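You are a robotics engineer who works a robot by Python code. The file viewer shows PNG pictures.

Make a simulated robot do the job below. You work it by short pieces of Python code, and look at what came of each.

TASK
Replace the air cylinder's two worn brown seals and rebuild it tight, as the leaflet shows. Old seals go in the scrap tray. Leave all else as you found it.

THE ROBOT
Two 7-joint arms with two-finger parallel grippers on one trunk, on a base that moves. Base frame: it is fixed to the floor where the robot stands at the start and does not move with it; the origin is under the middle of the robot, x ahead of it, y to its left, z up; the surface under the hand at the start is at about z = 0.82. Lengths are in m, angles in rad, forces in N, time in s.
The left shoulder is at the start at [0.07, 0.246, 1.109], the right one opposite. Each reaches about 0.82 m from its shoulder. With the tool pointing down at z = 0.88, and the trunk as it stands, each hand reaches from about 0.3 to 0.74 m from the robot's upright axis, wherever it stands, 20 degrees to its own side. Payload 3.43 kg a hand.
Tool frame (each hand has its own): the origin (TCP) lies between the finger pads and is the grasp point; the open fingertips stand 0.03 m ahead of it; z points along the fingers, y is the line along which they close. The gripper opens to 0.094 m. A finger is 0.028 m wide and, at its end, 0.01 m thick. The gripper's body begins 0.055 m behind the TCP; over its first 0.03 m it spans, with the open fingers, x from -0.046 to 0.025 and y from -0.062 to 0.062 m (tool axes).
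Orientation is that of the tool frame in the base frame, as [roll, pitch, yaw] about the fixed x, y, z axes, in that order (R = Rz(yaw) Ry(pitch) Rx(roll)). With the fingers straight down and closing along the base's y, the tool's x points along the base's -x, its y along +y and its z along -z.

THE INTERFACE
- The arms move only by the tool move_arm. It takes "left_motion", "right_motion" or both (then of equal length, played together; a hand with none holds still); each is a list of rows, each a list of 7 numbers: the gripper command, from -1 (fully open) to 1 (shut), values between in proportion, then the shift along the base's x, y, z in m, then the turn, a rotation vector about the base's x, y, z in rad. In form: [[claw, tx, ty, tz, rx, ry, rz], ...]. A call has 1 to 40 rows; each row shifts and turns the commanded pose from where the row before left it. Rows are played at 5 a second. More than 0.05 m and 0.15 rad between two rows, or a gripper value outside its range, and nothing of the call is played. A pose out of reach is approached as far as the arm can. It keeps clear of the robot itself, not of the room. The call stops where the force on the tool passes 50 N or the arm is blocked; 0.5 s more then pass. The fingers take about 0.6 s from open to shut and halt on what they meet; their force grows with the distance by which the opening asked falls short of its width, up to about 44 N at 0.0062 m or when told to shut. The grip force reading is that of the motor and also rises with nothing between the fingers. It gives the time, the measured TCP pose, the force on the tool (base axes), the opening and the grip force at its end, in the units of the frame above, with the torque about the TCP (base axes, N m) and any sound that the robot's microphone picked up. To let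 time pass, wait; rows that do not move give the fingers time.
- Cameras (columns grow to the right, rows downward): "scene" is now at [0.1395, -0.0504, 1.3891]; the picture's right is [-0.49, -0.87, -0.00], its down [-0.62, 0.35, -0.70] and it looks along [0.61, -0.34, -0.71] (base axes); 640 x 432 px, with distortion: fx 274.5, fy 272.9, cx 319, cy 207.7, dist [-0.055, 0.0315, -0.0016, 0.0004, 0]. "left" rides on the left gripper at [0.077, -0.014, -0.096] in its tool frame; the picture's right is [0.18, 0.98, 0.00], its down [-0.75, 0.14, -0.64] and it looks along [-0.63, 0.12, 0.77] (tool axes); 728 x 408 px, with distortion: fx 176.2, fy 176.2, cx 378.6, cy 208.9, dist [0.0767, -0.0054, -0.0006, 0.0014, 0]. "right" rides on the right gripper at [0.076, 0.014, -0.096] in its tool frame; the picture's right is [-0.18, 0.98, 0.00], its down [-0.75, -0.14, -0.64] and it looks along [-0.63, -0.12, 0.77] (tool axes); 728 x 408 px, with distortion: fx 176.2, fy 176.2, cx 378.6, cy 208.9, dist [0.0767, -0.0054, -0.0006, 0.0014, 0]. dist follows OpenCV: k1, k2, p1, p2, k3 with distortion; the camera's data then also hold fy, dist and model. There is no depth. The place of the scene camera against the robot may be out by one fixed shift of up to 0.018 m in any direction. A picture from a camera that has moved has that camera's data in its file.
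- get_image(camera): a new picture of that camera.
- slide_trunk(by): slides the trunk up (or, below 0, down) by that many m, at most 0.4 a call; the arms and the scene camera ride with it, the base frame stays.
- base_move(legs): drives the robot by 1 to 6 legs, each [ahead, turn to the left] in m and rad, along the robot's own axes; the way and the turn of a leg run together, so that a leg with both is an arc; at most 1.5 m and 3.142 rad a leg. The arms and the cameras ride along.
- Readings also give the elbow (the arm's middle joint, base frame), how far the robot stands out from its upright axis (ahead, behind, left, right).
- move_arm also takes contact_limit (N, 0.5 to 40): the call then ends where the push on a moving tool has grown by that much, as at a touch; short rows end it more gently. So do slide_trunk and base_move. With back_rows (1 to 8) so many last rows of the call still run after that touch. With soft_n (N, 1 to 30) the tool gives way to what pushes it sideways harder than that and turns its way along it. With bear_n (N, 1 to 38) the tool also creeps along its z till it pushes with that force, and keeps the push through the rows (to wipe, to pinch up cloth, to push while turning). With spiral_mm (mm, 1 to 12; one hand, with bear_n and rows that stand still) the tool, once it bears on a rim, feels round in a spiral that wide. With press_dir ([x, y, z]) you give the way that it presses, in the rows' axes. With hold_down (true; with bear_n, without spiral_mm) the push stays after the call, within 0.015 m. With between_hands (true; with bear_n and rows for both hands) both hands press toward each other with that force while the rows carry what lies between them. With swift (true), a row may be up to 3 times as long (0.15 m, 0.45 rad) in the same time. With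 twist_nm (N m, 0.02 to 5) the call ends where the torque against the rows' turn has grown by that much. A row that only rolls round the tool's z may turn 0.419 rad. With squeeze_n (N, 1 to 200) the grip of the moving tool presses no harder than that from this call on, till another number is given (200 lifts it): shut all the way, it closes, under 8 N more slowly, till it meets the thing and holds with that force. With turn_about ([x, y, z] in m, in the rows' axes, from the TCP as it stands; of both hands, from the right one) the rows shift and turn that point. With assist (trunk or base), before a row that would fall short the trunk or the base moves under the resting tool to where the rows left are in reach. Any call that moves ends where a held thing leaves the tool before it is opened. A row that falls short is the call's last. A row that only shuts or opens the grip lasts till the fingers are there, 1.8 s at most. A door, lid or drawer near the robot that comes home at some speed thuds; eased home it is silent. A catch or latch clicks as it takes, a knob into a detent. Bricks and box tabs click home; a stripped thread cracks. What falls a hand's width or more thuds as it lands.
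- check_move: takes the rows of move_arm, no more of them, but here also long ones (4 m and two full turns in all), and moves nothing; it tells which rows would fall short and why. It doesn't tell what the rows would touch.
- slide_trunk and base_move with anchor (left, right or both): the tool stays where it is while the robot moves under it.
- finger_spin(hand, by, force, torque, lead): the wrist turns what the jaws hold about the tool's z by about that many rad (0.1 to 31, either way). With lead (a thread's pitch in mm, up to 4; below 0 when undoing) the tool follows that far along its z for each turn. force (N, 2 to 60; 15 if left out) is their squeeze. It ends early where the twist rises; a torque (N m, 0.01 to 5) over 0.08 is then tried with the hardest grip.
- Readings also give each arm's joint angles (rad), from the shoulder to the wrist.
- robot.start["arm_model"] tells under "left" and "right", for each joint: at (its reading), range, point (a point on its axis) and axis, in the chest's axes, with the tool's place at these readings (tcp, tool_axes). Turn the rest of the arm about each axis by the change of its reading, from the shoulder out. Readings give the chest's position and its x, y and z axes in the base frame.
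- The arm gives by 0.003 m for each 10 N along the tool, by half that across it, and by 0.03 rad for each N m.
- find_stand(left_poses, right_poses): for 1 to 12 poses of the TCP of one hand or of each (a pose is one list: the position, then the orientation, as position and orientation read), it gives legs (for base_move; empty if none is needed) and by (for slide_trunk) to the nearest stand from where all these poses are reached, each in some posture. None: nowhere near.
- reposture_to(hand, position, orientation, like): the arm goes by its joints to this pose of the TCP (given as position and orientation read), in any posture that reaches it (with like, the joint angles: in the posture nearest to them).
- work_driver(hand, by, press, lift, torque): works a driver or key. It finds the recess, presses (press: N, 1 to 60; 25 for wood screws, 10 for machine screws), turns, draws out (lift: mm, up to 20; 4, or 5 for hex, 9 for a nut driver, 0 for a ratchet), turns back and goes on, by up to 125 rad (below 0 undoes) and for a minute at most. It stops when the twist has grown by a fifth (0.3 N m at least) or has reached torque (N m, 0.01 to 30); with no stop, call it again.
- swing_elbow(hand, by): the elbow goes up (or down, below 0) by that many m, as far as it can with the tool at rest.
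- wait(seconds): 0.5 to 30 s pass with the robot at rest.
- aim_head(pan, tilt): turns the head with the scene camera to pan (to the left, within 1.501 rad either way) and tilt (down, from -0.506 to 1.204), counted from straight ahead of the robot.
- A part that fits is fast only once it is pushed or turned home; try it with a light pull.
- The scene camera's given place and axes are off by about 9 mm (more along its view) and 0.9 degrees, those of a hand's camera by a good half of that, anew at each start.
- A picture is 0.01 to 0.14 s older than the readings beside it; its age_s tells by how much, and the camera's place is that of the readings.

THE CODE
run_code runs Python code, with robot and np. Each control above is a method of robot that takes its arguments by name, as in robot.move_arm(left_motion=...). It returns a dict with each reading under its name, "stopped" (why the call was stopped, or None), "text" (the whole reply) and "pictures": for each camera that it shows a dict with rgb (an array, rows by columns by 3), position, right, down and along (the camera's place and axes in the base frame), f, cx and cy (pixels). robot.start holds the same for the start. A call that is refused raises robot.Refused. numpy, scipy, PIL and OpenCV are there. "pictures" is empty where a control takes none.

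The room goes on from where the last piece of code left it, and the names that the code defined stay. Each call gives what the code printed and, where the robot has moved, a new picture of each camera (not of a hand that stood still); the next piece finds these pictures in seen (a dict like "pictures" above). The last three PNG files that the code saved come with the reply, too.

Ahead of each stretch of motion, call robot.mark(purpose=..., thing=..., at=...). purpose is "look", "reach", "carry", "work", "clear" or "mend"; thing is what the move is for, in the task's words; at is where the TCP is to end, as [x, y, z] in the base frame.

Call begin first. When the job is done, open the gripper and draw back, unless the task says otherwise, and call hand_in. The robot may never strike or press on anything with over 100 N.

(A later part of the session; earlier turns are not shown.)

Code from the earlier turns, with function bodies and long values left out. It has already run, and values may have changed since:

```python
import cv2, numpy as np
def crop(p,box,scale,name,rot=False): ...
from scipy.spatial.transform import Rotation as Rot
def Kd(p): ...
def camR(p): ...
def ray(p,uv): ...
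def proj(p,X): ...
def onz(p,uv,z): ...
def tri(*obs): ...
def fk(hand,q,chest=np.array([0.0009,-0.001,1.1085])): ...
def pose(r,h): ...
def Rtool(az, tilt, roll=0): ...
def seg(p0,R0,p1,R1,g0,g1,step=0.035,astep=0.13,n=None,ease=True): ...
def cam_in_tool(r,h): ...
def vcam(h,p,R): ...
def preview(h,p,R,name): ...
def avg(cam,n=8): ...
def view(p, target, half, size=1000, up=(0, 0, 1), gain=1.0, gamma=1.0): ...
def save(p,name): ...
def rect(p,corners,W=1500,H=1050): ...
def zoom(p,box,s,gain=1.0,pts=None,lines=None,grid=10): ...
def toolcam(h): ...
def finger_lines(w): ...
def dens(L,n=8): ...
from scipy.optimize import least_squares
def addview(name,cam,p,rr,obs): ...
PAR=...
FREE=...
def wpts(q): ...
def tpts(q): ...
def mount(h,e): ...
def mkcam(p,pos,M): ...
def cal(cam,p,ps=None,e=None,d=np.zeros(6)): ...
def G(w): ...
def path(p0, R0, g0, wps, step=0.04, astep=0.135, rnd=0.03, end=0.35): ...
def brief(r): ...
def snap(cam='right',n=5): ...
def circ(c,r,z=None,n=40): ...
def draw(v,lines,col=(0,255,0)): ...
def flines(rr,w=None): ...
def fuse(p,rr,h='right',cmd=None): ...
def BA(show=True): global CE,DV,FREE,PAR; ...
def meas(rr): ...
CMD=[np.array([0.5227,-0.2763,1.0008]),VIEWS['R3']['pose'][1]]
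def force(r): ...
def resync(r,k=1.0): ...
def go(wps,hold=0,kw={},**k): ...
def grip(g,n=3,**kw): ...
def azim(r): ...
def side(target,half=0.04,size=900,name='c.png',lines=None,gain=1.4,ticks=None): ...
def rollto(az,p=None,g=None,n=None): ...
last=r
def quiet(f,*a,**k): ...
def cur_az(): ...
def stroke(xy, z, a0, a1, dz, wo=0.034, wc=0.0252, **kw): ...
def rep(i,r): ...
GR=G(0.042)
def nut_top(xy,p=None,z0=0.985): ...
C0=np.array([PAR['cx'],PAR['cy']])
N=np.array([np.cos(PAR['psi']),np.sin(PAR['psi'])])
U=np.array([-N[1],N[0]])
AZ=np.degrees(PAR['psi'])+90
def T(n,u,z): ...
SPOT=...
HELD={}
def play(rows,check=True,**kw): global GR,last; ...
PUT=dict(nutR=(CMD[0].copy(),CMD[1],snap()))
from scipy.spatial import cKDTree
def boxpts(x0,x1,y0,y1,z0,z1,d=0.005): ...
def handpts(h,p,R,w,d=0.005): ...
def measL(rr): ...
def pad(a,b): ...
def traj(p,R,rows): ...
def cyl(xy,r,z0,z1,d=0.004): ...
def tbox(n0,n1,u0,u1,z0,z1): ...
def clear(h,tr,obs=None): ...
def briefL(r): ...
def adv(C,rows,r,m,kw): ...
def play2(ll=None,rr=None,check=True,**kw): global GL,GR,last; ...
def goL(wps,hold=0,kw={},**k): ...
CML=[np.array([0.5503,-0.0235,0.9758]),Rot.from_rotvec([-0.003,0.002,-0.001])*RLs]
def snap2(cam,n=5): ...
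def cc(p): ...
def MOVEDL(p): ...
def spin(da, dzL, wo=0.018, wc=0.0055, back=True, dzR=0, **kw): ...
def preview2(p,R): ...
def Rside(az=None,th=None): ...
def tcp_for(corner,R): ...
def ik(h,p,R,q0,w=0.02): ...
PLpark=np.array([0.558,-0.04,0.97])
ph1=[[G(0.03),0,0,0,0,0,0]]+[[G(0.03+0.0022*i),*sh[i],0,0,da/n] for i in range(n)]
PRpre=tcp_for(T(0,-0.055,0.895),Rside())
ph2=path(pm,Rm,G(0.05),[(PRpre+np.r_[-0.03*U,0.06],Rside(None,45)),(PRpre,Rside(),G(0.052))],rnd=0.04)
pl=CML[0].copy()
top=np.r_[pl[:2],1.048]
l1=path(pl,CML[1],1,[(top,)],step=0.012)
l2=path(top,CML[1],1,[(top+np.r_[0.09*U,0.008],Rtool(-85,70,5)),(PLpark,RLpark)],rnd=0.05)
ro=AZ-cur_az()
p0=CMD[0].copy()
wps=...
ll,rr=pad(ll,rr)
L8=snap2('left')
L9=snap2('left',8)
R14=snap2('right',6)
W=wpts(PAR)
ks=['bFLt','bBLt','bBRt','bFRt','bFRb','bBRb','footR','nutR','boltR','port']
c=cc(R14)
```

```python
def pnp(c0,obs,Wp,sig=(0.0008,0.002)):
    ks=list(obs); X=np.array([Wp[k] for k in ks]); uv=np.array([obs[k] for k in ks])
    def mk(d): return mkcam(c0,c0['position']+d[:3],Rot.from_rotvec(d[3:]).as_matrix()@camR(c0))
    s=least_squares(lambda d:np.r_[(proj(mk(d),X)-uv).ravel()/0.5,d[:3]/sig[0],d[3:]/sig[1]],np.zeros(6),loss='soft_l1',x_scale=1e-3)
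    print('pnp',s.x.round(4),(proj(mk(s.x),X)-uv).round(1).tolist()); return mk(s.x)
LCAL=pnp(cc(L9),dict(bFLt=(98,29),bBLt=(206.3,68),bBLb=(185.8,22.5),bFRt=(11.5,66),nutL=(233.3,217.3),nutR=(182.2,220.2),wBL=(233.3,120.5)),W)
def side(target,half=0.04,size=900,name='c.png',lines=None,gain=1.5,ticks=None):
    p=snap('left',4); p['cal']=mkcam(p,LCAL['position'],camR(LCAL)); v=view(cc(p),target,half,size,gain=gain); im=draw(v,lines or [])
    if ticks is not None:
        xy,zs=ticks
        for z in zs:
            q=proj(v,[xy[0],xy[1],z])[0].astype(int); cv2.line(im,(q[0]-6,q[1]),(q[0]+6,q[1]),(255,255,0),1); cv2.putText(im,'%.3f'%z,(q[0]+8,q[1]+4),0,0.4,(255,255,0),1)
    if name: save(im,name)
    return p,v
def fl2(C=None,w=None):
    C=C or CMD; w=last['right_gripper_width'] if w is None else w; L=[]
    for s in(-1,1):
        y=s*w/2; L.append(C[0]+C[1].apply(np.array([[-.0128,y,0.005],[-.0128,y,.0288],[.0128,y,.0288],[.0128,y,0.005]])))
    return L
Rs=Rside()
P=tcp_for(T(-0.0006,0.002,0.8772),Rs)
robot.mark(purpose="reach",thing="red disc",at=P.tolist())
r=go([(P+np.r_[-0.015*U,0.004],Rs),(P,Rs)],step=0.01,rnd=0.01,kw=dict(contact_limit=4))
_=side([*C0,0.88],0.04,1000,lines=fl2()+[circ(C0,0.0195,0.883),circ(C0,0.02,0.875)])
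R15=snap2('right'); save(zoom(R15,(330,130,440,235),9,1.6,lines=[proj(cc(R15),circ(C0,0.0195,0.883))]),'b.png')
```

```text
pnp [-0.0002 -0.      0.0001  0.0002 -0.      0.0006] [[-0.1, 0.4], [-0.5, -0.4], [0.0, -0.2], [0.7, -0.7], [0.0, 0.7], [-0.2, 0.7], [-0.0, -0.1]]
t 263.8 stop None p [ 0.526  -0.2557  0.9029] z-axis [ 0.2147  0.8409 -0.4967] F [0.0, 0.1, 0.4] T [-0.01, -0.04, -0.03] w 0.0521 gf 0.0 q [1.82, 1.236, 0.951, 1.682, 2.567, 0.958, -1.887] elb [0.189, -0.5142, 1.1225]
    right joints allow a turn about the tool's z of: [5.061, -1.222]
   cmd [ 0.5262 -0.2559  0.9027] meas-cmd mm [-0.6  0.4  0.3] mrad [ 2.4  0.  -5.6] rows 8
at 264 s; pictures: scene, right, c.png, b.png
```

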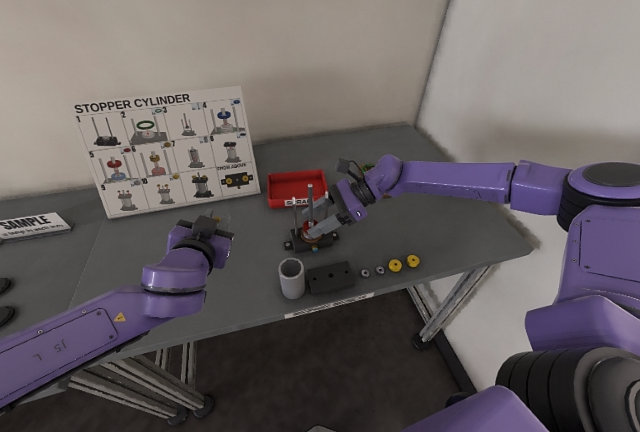

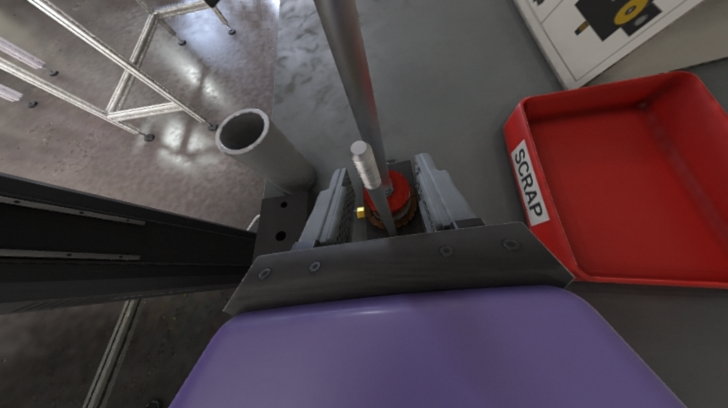

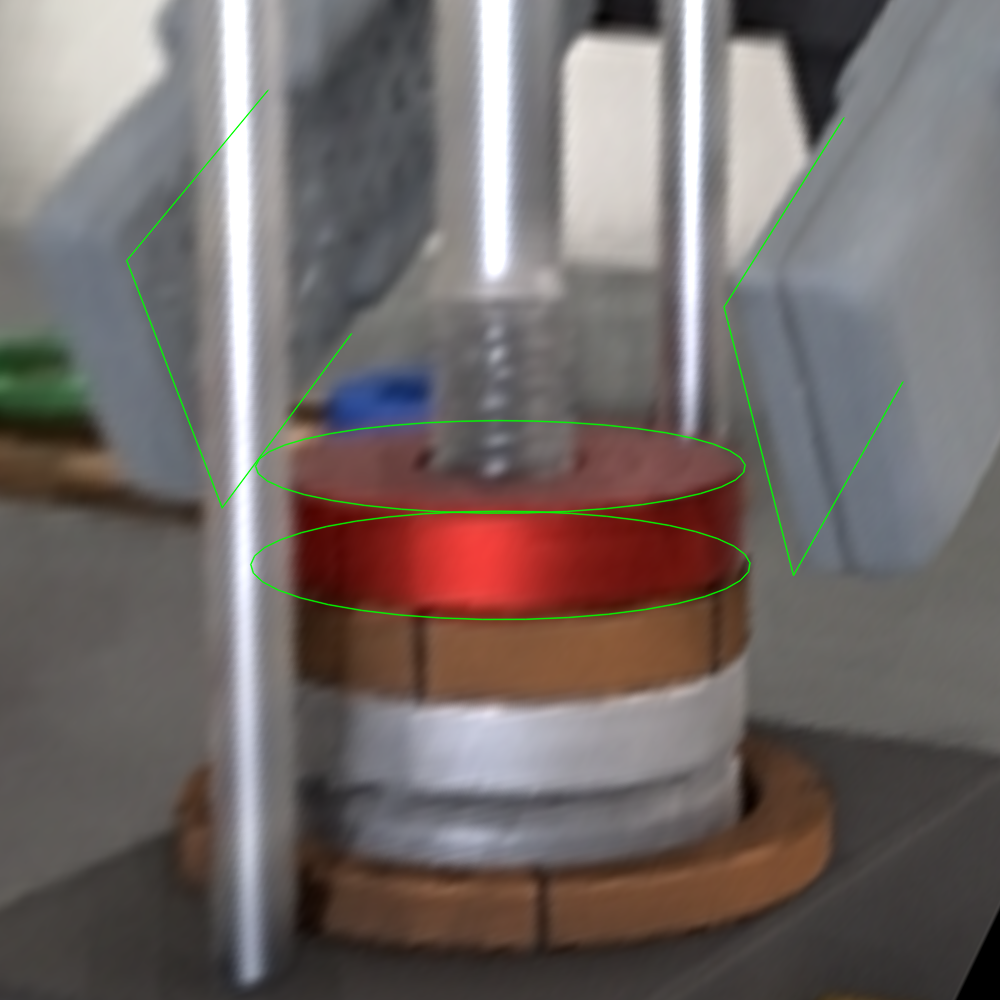

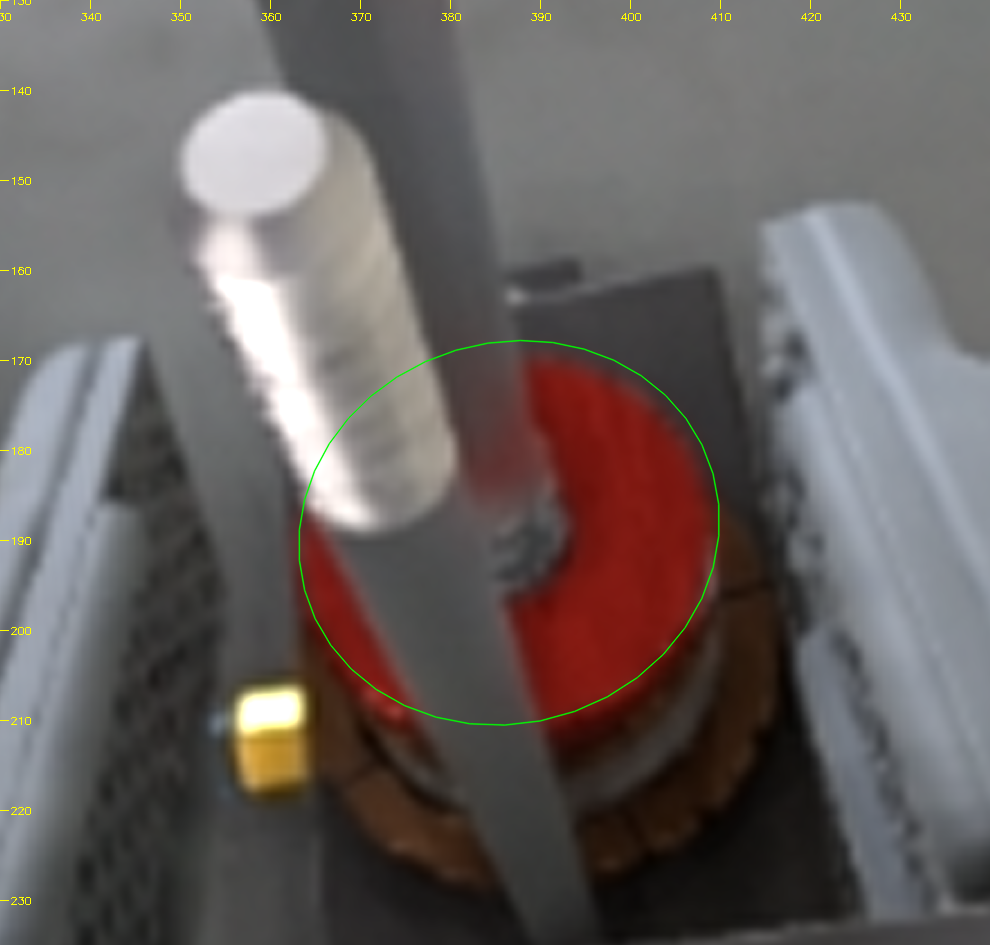

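```python
r=play([[G(0.046),0,0,-0.0008,0,0,0],[G(0.046),0,0,0,0,0,0],[G(0.0345),0,0,0,0,0,0],[G(0.0345),0,0,0,0,0,0]])
HELD['red']=dict(pic=snap2('right'),cmd=(CMD[0].copy(),CMD[1]))
SPOT['red']=T(0.0,-0.135,0)[:2]
robot.mark(purpose="carry",thing="red disc",at=tcp_for([*SPOT['red'],0.822],Rs).tolist())
r=go([(CMD[0]+[0,0,0.03],)],step=0.005,kw=dict(contact_limit=5))
_=side([*C0,0.89],0.04,1000,lines=fl2())
```

```text
t 264.9 stop None p [ 0.5262 -0.2558  0.9026] z-axis [ 0.213   0.8414 -0.4967] F [0.1, 0.2, 0.5] T [0.02, -0.02, 0.02] w 0.0372 gf 20.8 q [1.819, 1.234, 0.953, 1.679, 2.571, 0.96, -1.888] elb [0.189, -0.5142, 1.1225]
    right_mean force: [0.17, 0.2, 0.17]
    right joints allow a turn about the tool's z of: [5.061, -1.222]
   cmd [ 0.5262 -0.2559  0.9019] meas-cmd mm [-0.2  0.4  1.4] mrad [ 4.1  0.4 -5. ] rows 4
t 266.9 stop None p [ 0.525  -0.256   0.9309] z-axis [ 0.2129  0.8409 -0.4976] F [-0.5, 0.5, 0.1] T [-0.03, -0.03, 0.02] w 0.0372 gf 20.8 q [1.892, 1.26, 0.955, 1.71, 2.513, 0.993, -1.812] elb [0.1804, -0.5159, 1.127]
    right joints allow a turn about the tool's z of: [4.887, -1.222]
   cmd [ 0.5262 -0.2559  0.9319] meas-cmd mm [-1.1  0.4 -0.2] mrad [ 2.6 -0.4 -3.9] rows 8
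at 267 s; pictures: scene, right, c.png
```

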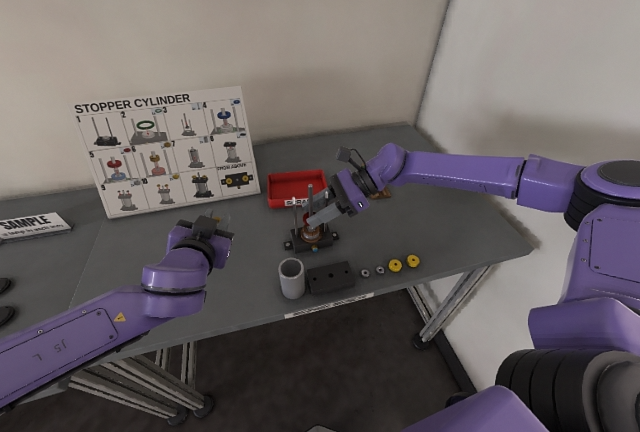

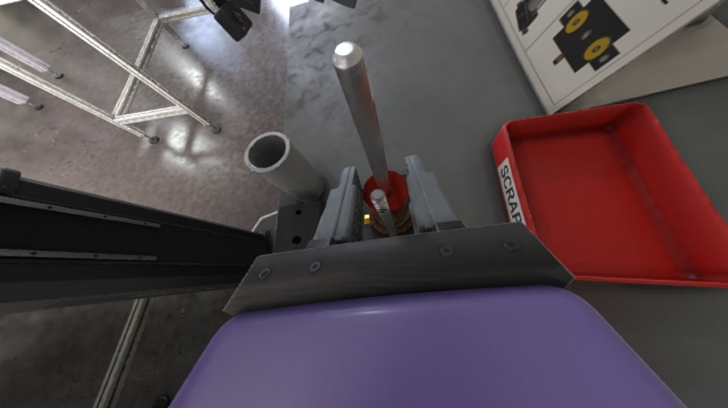

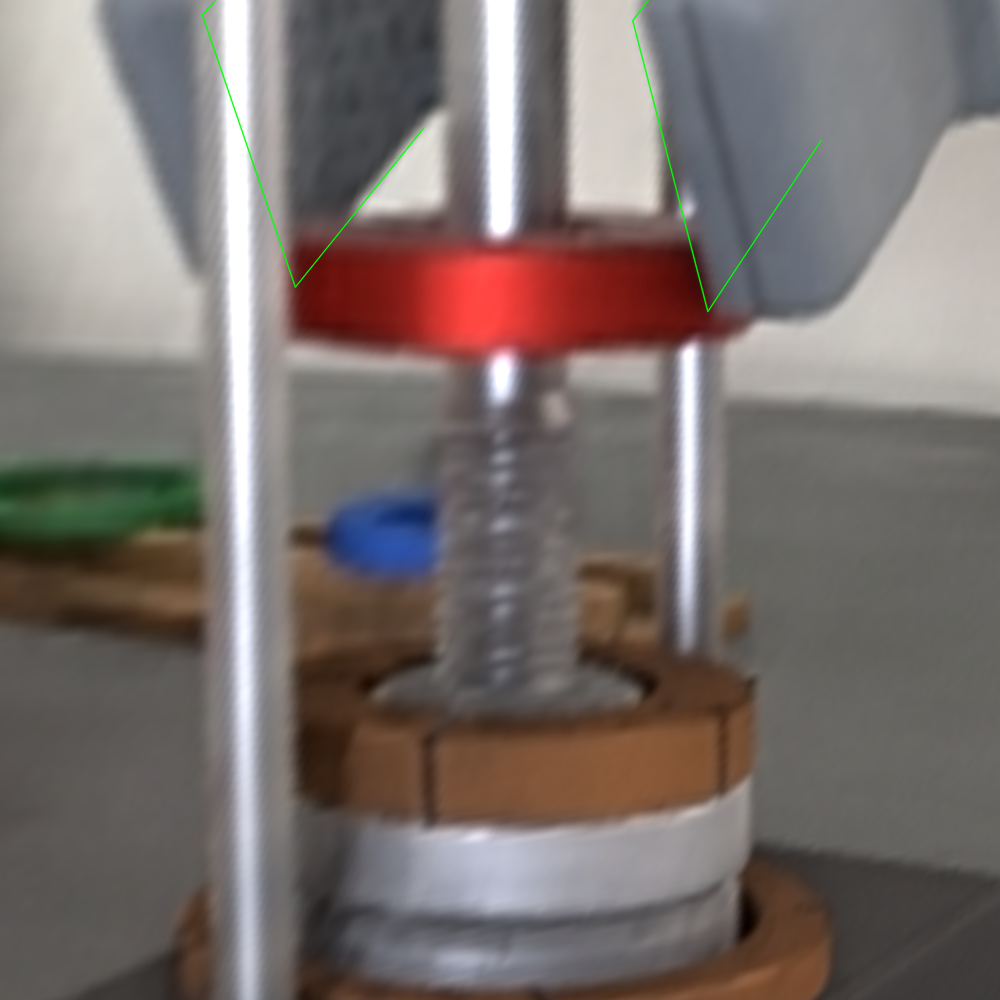

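```python
p0=CMD[0].copy()
r=go([(np.r_[p0[:2],1.047],)],step=0.011)
HELD['red_top']=dict(pic=snap2('right'),cmd=(CMD[0].copy(),CMD[1]),left=side([*C0,1.01],0.03,800,name='a.png')[0])
save(zoom(HELD['red_top']['pic'],(330,140,440,235),9,1.6),'b.png')
Pt=np.r_[p0[:2]+SPOT['red']-C0,0.8474]
r=go([(np.r_[p0[:2]-0.06*U,1.05],),(np.r_[Pt[:2],0.98],),(Pt+[0,0,0.007],)],rnd=0.04)
r=go([(Pt-[0,0,0.005],)],step=0.003,kw=dict(contact_limit=2.5))
```

```text
t 270.0 stop None p [ 0.5249 -0.2557  1.0456] z-axis [ 0.2117  0.8407 -0.4984] F [-0.2, -0.1, -0.3] T [0.0, 0.02, 0.01] w 0.0372 gf 21.8 q [2.129, 1.297, 1.009, 1.742, 2.361, 1.164, -1.569] elb [0.1677, -0.5198, 1.1541]
    right joints allow a turn about the tool's z of: [4.887, -1.396]
   cmd [ 0.5262 -0.2559  1.047 ] meas-cmd mm [-1.   0.4 -0.7] mrad [ 2.8  0.7 -5.1] rows 13
t 272.3 stop None p [ 0.4922 -0.3877  0.8538] z-axis [ 0.2137  0.8407 -0.4976] F [-0.1, 0.3, 0.8] T [0.0, -0.01, 0.01] w 0.0372 gf 21.4 q [1.805, 1.346, 0.812, 1.424, 2.557, 1.307, -2.292] elb [0.1592, -0.5235, 1.1124]
    right joints allow a turn about the tool's z of: [5.411, -0.698]
   cmd [ 0.4936 -0.3869  0.8544] meas-cmd mm [-1.2 -0.7  0.5] mrad [ 3.7 -0.3 -5.9] rows 9
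t 273.8 stop stopped in row 5 (right hand): the force on the tool changed by as much as was asked; the commanded pose now lies on the row's line, as far along as the tool got p [ 0.4924 -0.3858  0.8491] z-axis [ 0.2135  0.8407 -0.4976] F [-0.8, -0.4, -1.0] T [0.02, -0.02, 0.0] w 0.0364 gf 13.5 q [1.785, 1.333, 0.812, 1.415, 2.576, 1.299, -2.309] elb [0.161, -0.5231, 1.1084]
    right joints allow a turn about the tool's z of: [5.411, -0.698]
    stopped in row 5 (right hand): the force on the tool changed by as much as was asked; the commanded pose now lies on the row's line, as far along as the tool got
   cmd [ 0.4936 -0.3869  0.8495] meas-cmd mm [-0.9  1.   0. ] mrad [ 3.6  0.1 -5.3] rows 6
at 274 s; pictures: scene, right, a.png, b.png
```

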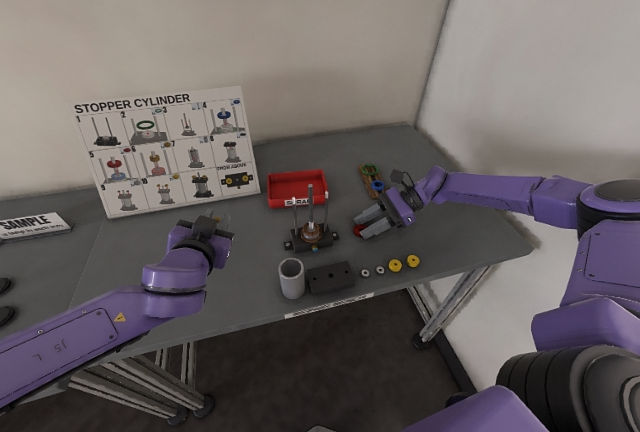

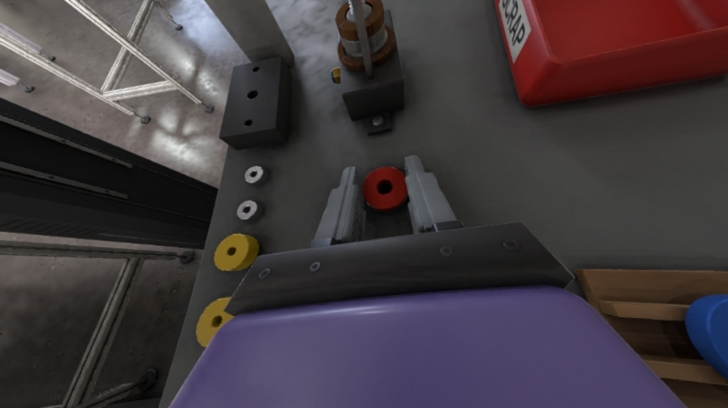

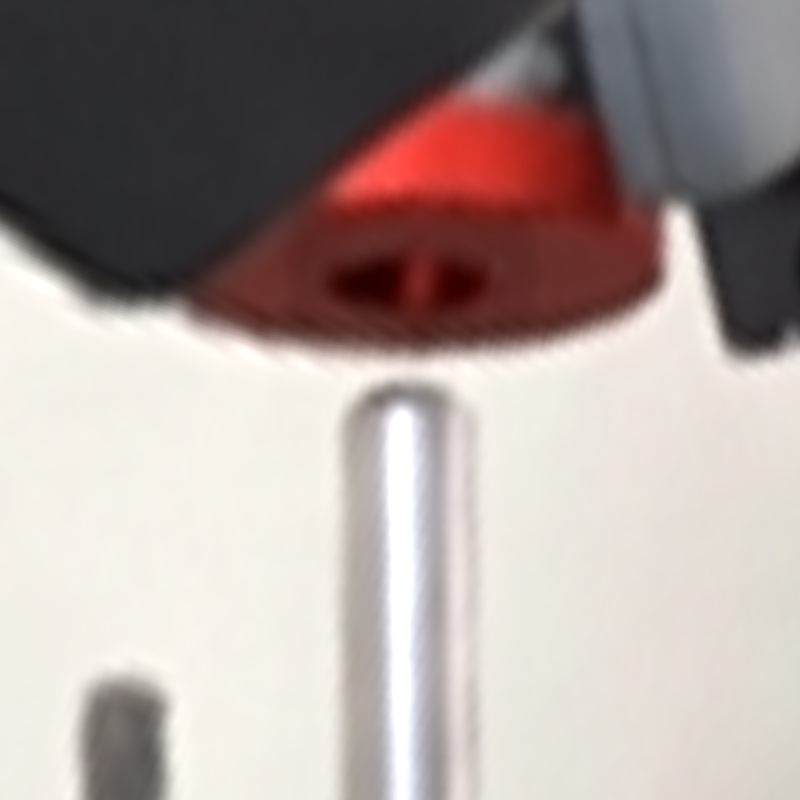

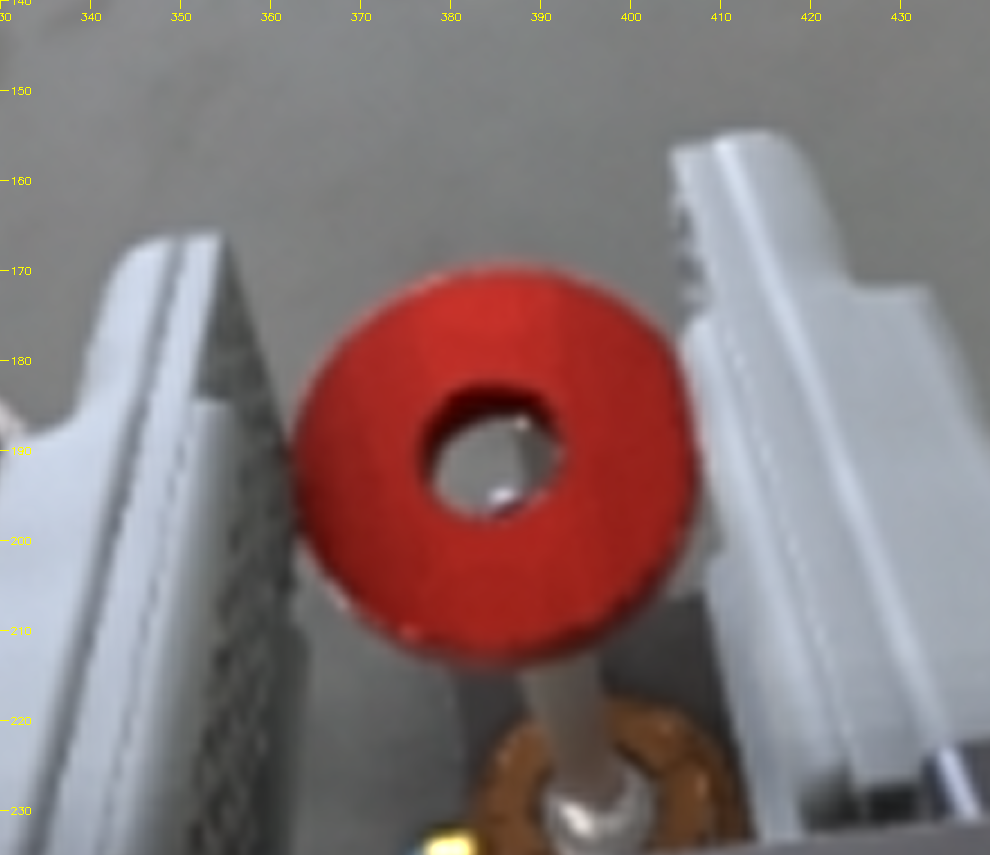

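```python
R16=snap2('right'); save(zoom(R16,(330,140,440,235),9,1.8,lines=[proj(cc(R16),circ(SPOT['red'],0.019,0.8285))]),'b.png')
_=side([*SPOT['red'],0.835],0.05,900,lines=fl2())
Sx=snap('scene',6); save(zoom(Sx,(335,185,425,250),10,1.8),'a.png')
```

```text
at 274 s; pictures: b.png, c.png, a.png
```

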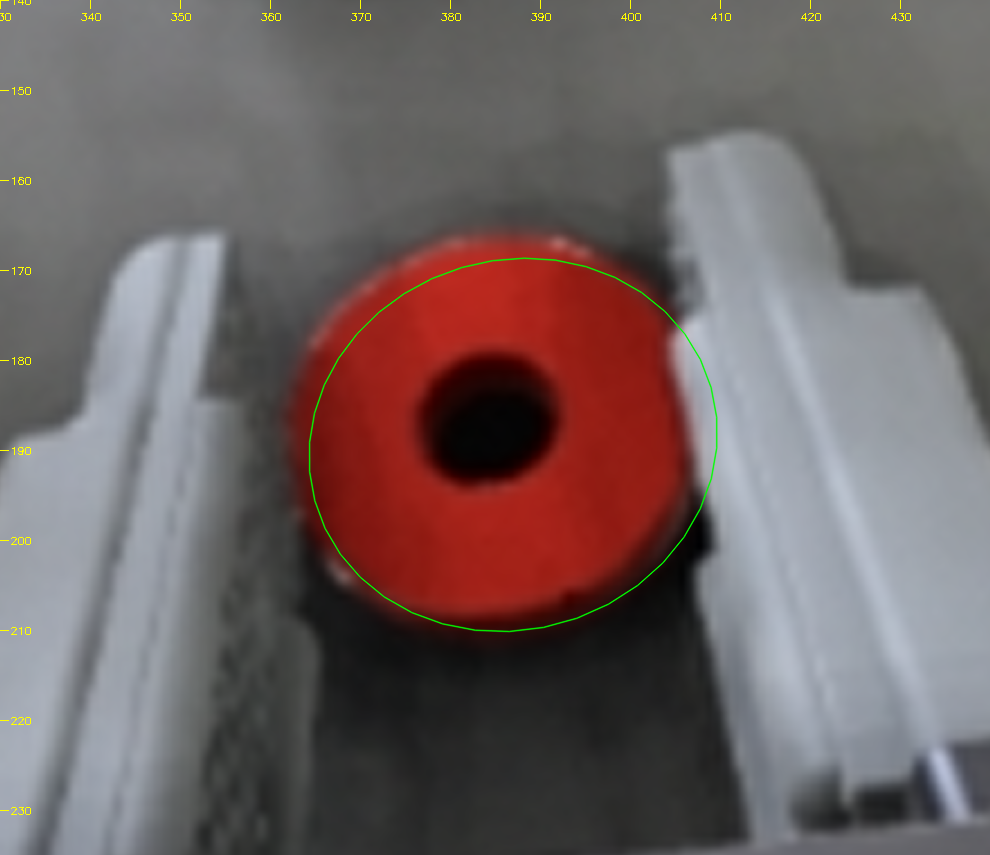

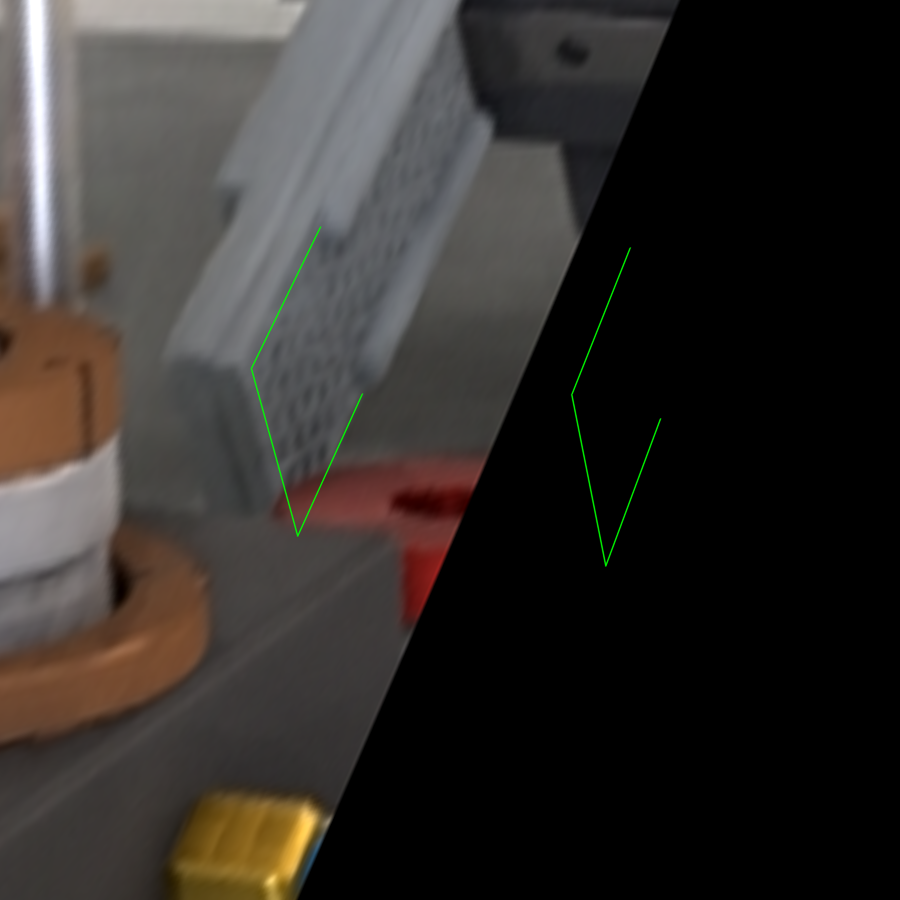

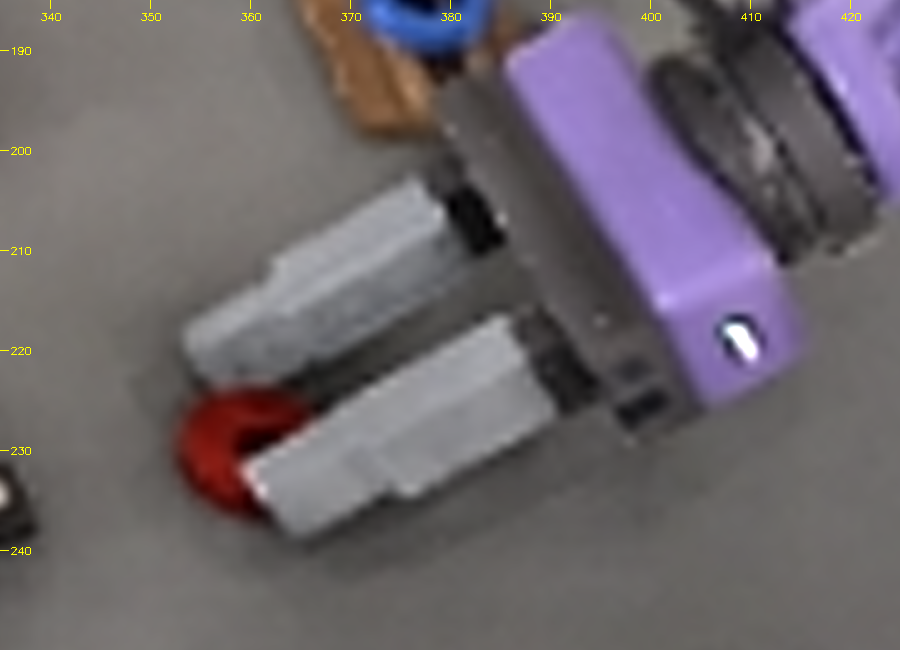

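```python
r=play([[GR,0,0,-0.001,0,0,0],[GR,0,0,0,0,0,0],[G(0.054),0,0,0,0,0,0]])
R17=snap2('right'); PUT['red']=(CMD[0].copy(),CMD[1],R17)
save(zoom(R17,(330,140,440,235),9,1.8,lines=[proj(cc(R17),circ(SPOT['red'],0.019,0.8285))]),'b.png')
Rs20=Rside(None,18)
for z in(0.851,0.869): print(clear('right',[(tcp_for(T(0,0.006,z),Rs20),Rs20,0.064)]))
# tray rim from this and earlier views
save(zoom(R14,(470,40,728,235),5,1.6),'a.png')
save(zoom(Sx,(255,160,345,220),12,1.6),'c.png')
```

```text
t 274.6 stop None p [ 0.4927 -0.386   0.8488] z-axis [ 0.2143  0.8416 -0.4958] F [0.0, -0.1, -1.1] T [-0.03, -0.01, -0.01] w 0.0534 gf 0.1 q [1.782, 1.33, 0.812, 1.412, 2.578, 1.302, -2.311] elb [0.1621, -0.5241, 1.1115]
    right_mean force: [0.05, 0.07, -0.03]
    right joints allow a turn about the tool's z of: [5.411, -0.698]
   cmd [ 0.4936 -0.3869  0.8485] meas-cmd mm [-0.8  1.   0.6] mrad [ 5.4  1.7 -5.3] rows 3
{'table': 0.0248, 'tieL': 0.0353, 'tieR': 0.0234, 'rod': 0.0284, 'barrel': 0.0702, 'base': 0.0041}
{'table': 0.0428, 'tieL': 0.0353, 'tieR': 0.0234, 'rod': 0.0271, 'barrel': 0.0702, 'base': 0.0186}
at 275 s; pictures: scene, right, b.png, a.png, c.png
```

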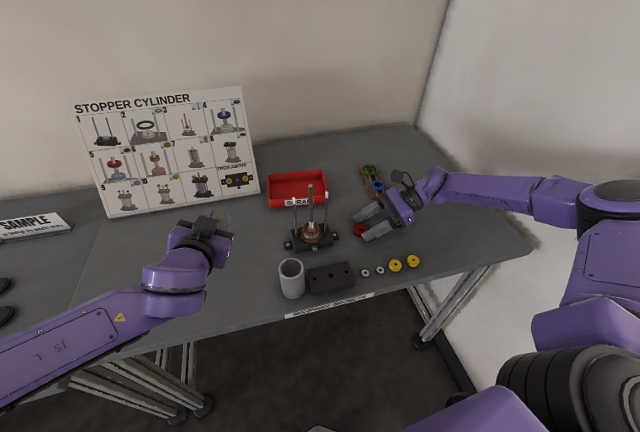

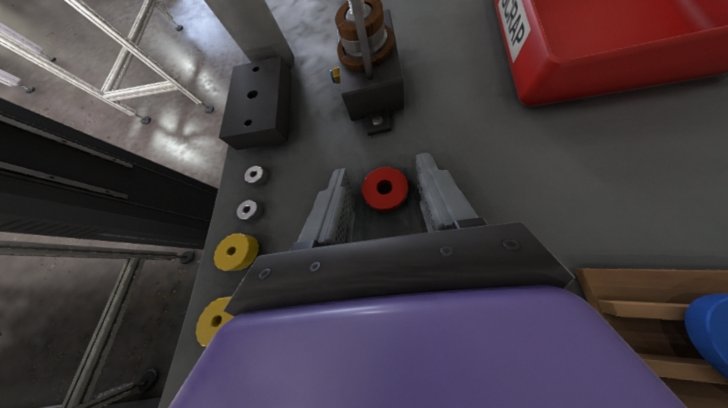

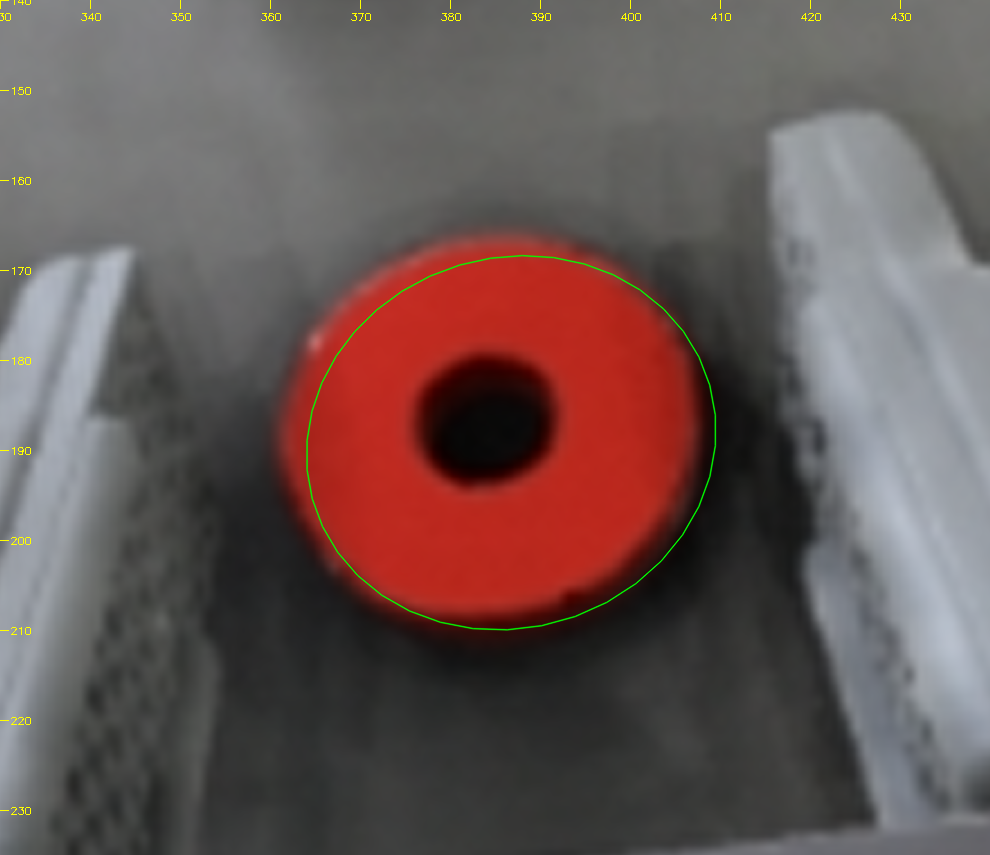

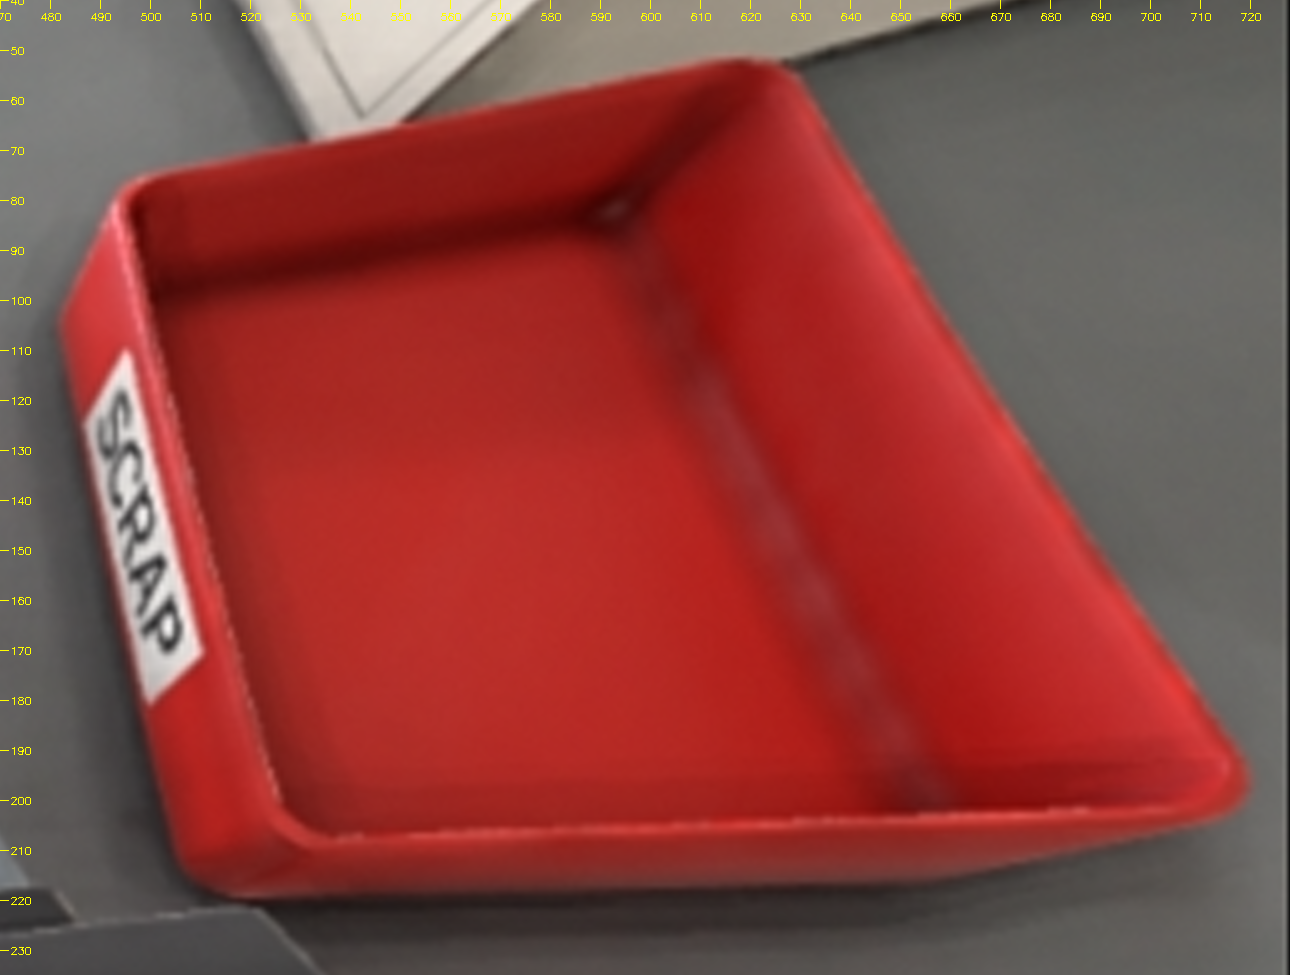

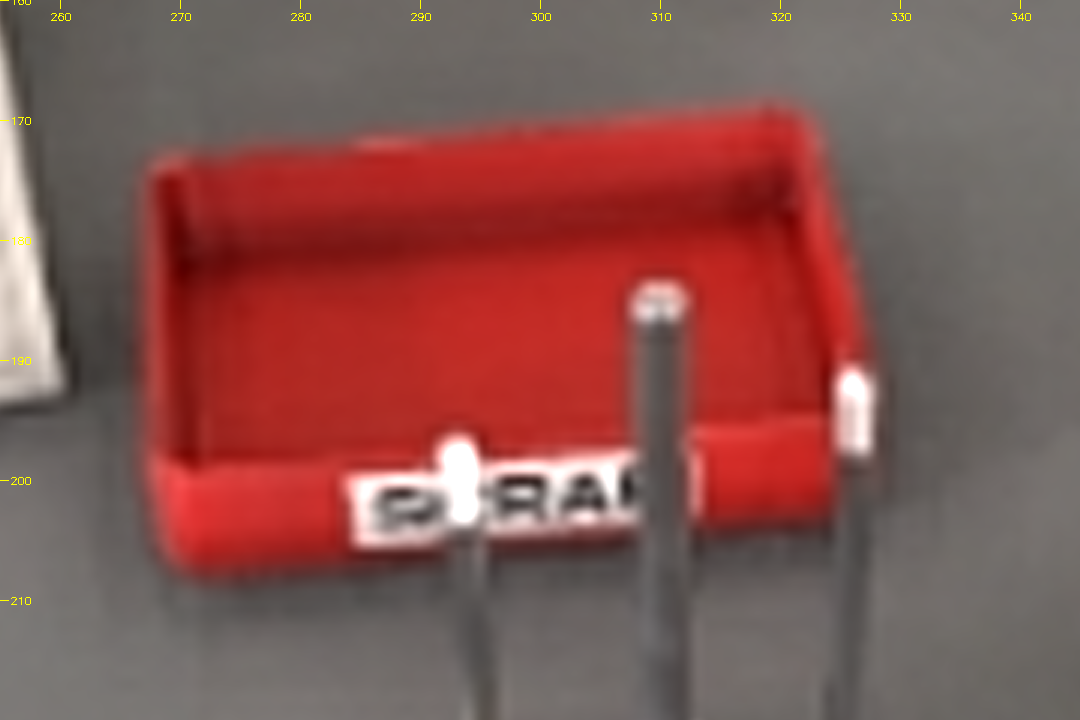

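```python
TR={}
for k,a,b in(('FL',(491.5,76.5),(267.3,198.8)),('BL',(627.5,49.5),(267.2,173)),('BR',(723.5,202),(322.3,168.2)),('FR',(526,209.5),(328.5,193.8))):
    X,e=tri((cc(R14),a),(cc(Sx),b)); TR[k]=X; print(k,X,e,'n,u',(X[:2]-C0)@N,(X[:2]-C0)@U)
P=tcp_for(T(-0.0005,0.006,0.8675),Rs20)
robot.mark(purpose="reach",thing="worn piston seal",at=P.tolist())
wps=[(CMD[0]+[0,0,0.035],),(P+np.r_[-0.07*U,0.022],Rs20),(P+np.r_[-0.02*U,0.006],Rs20)]
print(clear('right',traj(*CMD,path(CMD[0],CMD[1],GR,wps+[(P,)]))))
r=go(wps,step=0.03)
r=go([(P,Rs20)],step=0.005,kw=dict(contact_limit=4))
_=side([*C0,0.875],0.04,1000,lines=fl2()+[circ(C0,0.02,0.8755),circ(C0,0.02,0.8685)])
R18=snap2('right'); save(zoom(R18,(330,130,440,235),9,1.8,lines=[proj(cc(R18),circ(C0,0.02,0.875))]),'b.png')
```

```text
FL [ 0.6883 -0.1886  0.8574] [0.0024, 0.0024] n,u 0.14047281965650035 0.088020773857309
BL [ 0.8015 -0.2309  0.855 ] [0.001, 0.001] n,u 0.2605187633988356 0.07424801065090715
BR [ 0.7356 -0.3869  0.8597] [0.0016, 0.0016] n,u 0.23423550853286135 -0.09300606106185179
FR [ 0.6271 -0.3461  0.8587] [0.0006, 0.0006] n,u 0.11906790782220504 -0.07962483061233053
{'table': 0.0165, 'tieL': 0.0309, 'tieR': 0.0233, 'rod': 0.0216, 'barrel': 0.0739, 'base': 0.0167}
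t 276.5 stop None p [ 0.5204 -0.2751  0.8935] z-axis [ 0.2334  0.9215 -0.3106] F [0.4, 0.1, 0.2] T [-0.02, -0.02, -0.03] w 0.0534 gf 0.1 q [1.691, 1.258, 0.977, 1.593, 2.824, 1.094, -2.234] elb [0.1843, -0.5143, 1.1075]
    right joints allow a turn about the tool's z of: [5.236, -0.873]
   cmd [ 0.5212 -0.2762  0.8946] meas-cmd mm [-1.1  1.3 -0.8] mrad [-1.7  2.  -4.3] rows 7
t 278.2 stop None p [ 0.5248 -0.2567  0.8884] z-axis [ 0.2352  0.921  -0.3106] F [0.1, -0.7, 0.2] T [0.01, 0.0, 0.01] w 0.0534 gf 0.0 q [1.489, 1.248, 1.213, 1.602, 2.754, 1.04, -2.159] elb [0.187, -0.5118, 1.0873]
    right joints allow a turn about the tool's z of: [5.236, -0.873]
   cmd [ 0.5261 -0.2568  0.8886] meas-cmd mm [-1.4  0.6 -0.2] mrad [-1.8  0.7 -5.6] rows 6
at 278 s; pictures: scene, right, c.png, b.png
```

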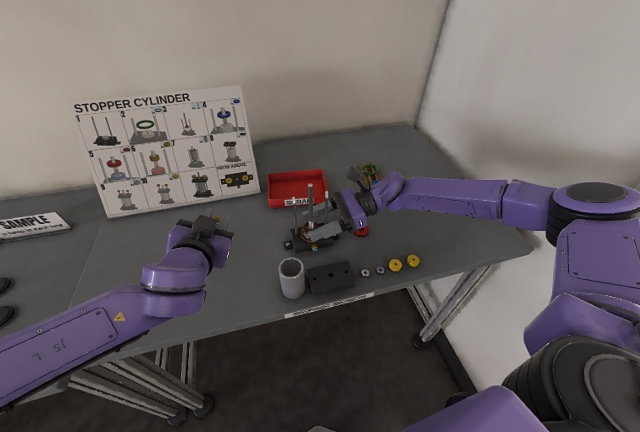

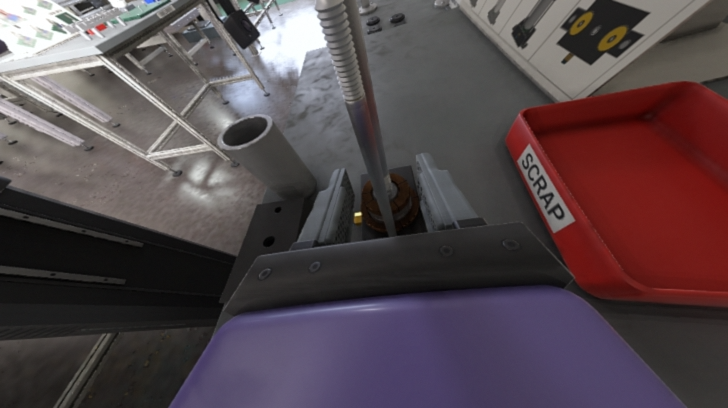

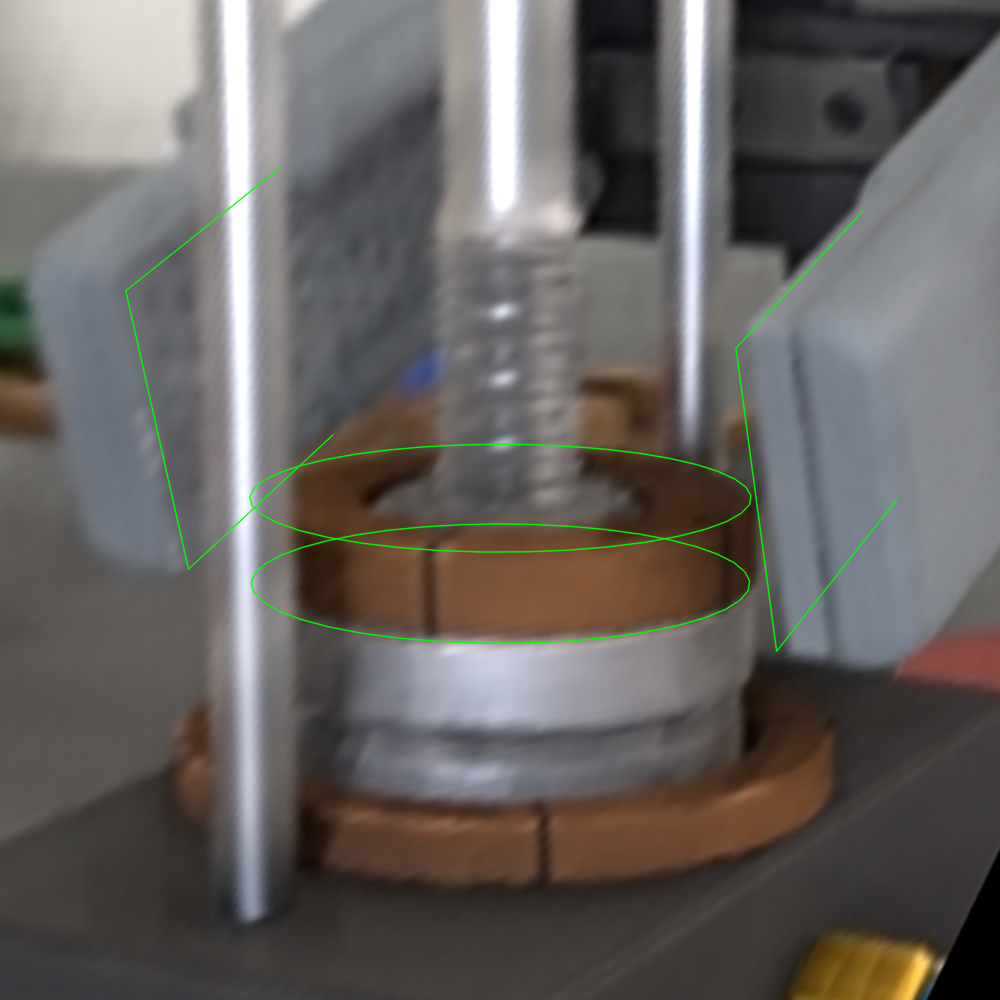

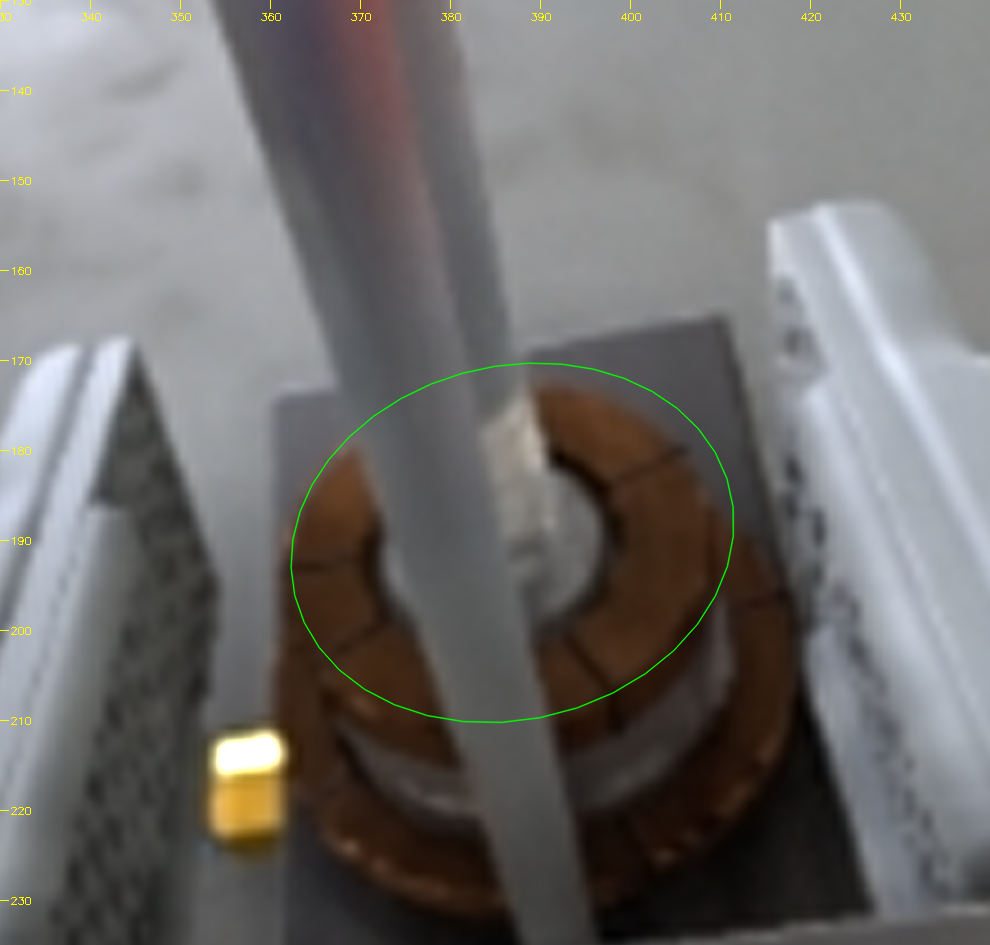

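```python
r=play([[G(0.046),0,0,0.0004,0,0,0],[G(0.046),0,0,0,0,0,0],[G(0.0355),0,0,0,0,0,0],[G(0.0355),0,0,0,0,0,0]])
HELD['oldp']=dict(pic=snap2('right'),cmd=(CMD[0].copy(),CMD[1]))
robot.mark(purpose="carry",thing="worn piston seal",at=[0.70,-0.29,0.86])
r=go([(CMD[0]+[0,0,0.012],)],step=0.003,kw=dict(contact_limit=6))
_=side([*C0,0.875],0.04,1000,lines=fl2())
```

```text
t 279.6 stop None p [ 0.5257 -0.2561  0.8891] z-axis [ 0.2351  0.921  -0.3106] F [0.3, 0.0, 0.1] T [0.02, 0.02, -0.04] w 0.0382 gf 17.7 q [1.491, 1.248, 1.211, 1.6, 2.754, 1.042, -2.157] elb [0.1866, -0.5106, 1.0917]
    right_mean force: [-0.07, 0.18, 0.09]
    right joints allow a turn about the tool's z of: [5.236, -0.873]
   cmd [ 0.5261 -0.2568  0.889 ] meas-cmd mm [-0.8  0.7 -0.1] mrad [-1.6  2.4 -6.3] rows 4
t 281.2 stop None p [ 0.5257 -0.255   0.8998] z-axis [ 0.2351  0.921  -0.3106] F [-0.2, -0.6, 0.6] T [0.02, 0.03, 0.01] w 0.0381 gf 16.9 q [1.515, 1.262, 1.215, 1.62, 2.737, 1.04, -2.124] elb [0.1825, -0.5144, 1.0931]
    right joints allow a turn about the tool's z of: [5.061, -0.873]
   cmd [ 0.5261 -0.2568  0.901 ] meas-cmd mm [-0.7  1.6 -1. ] mrad [-1.5  1.4 -6.4] rows 6
at 281 s; pictures: scene, right, c.png
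```

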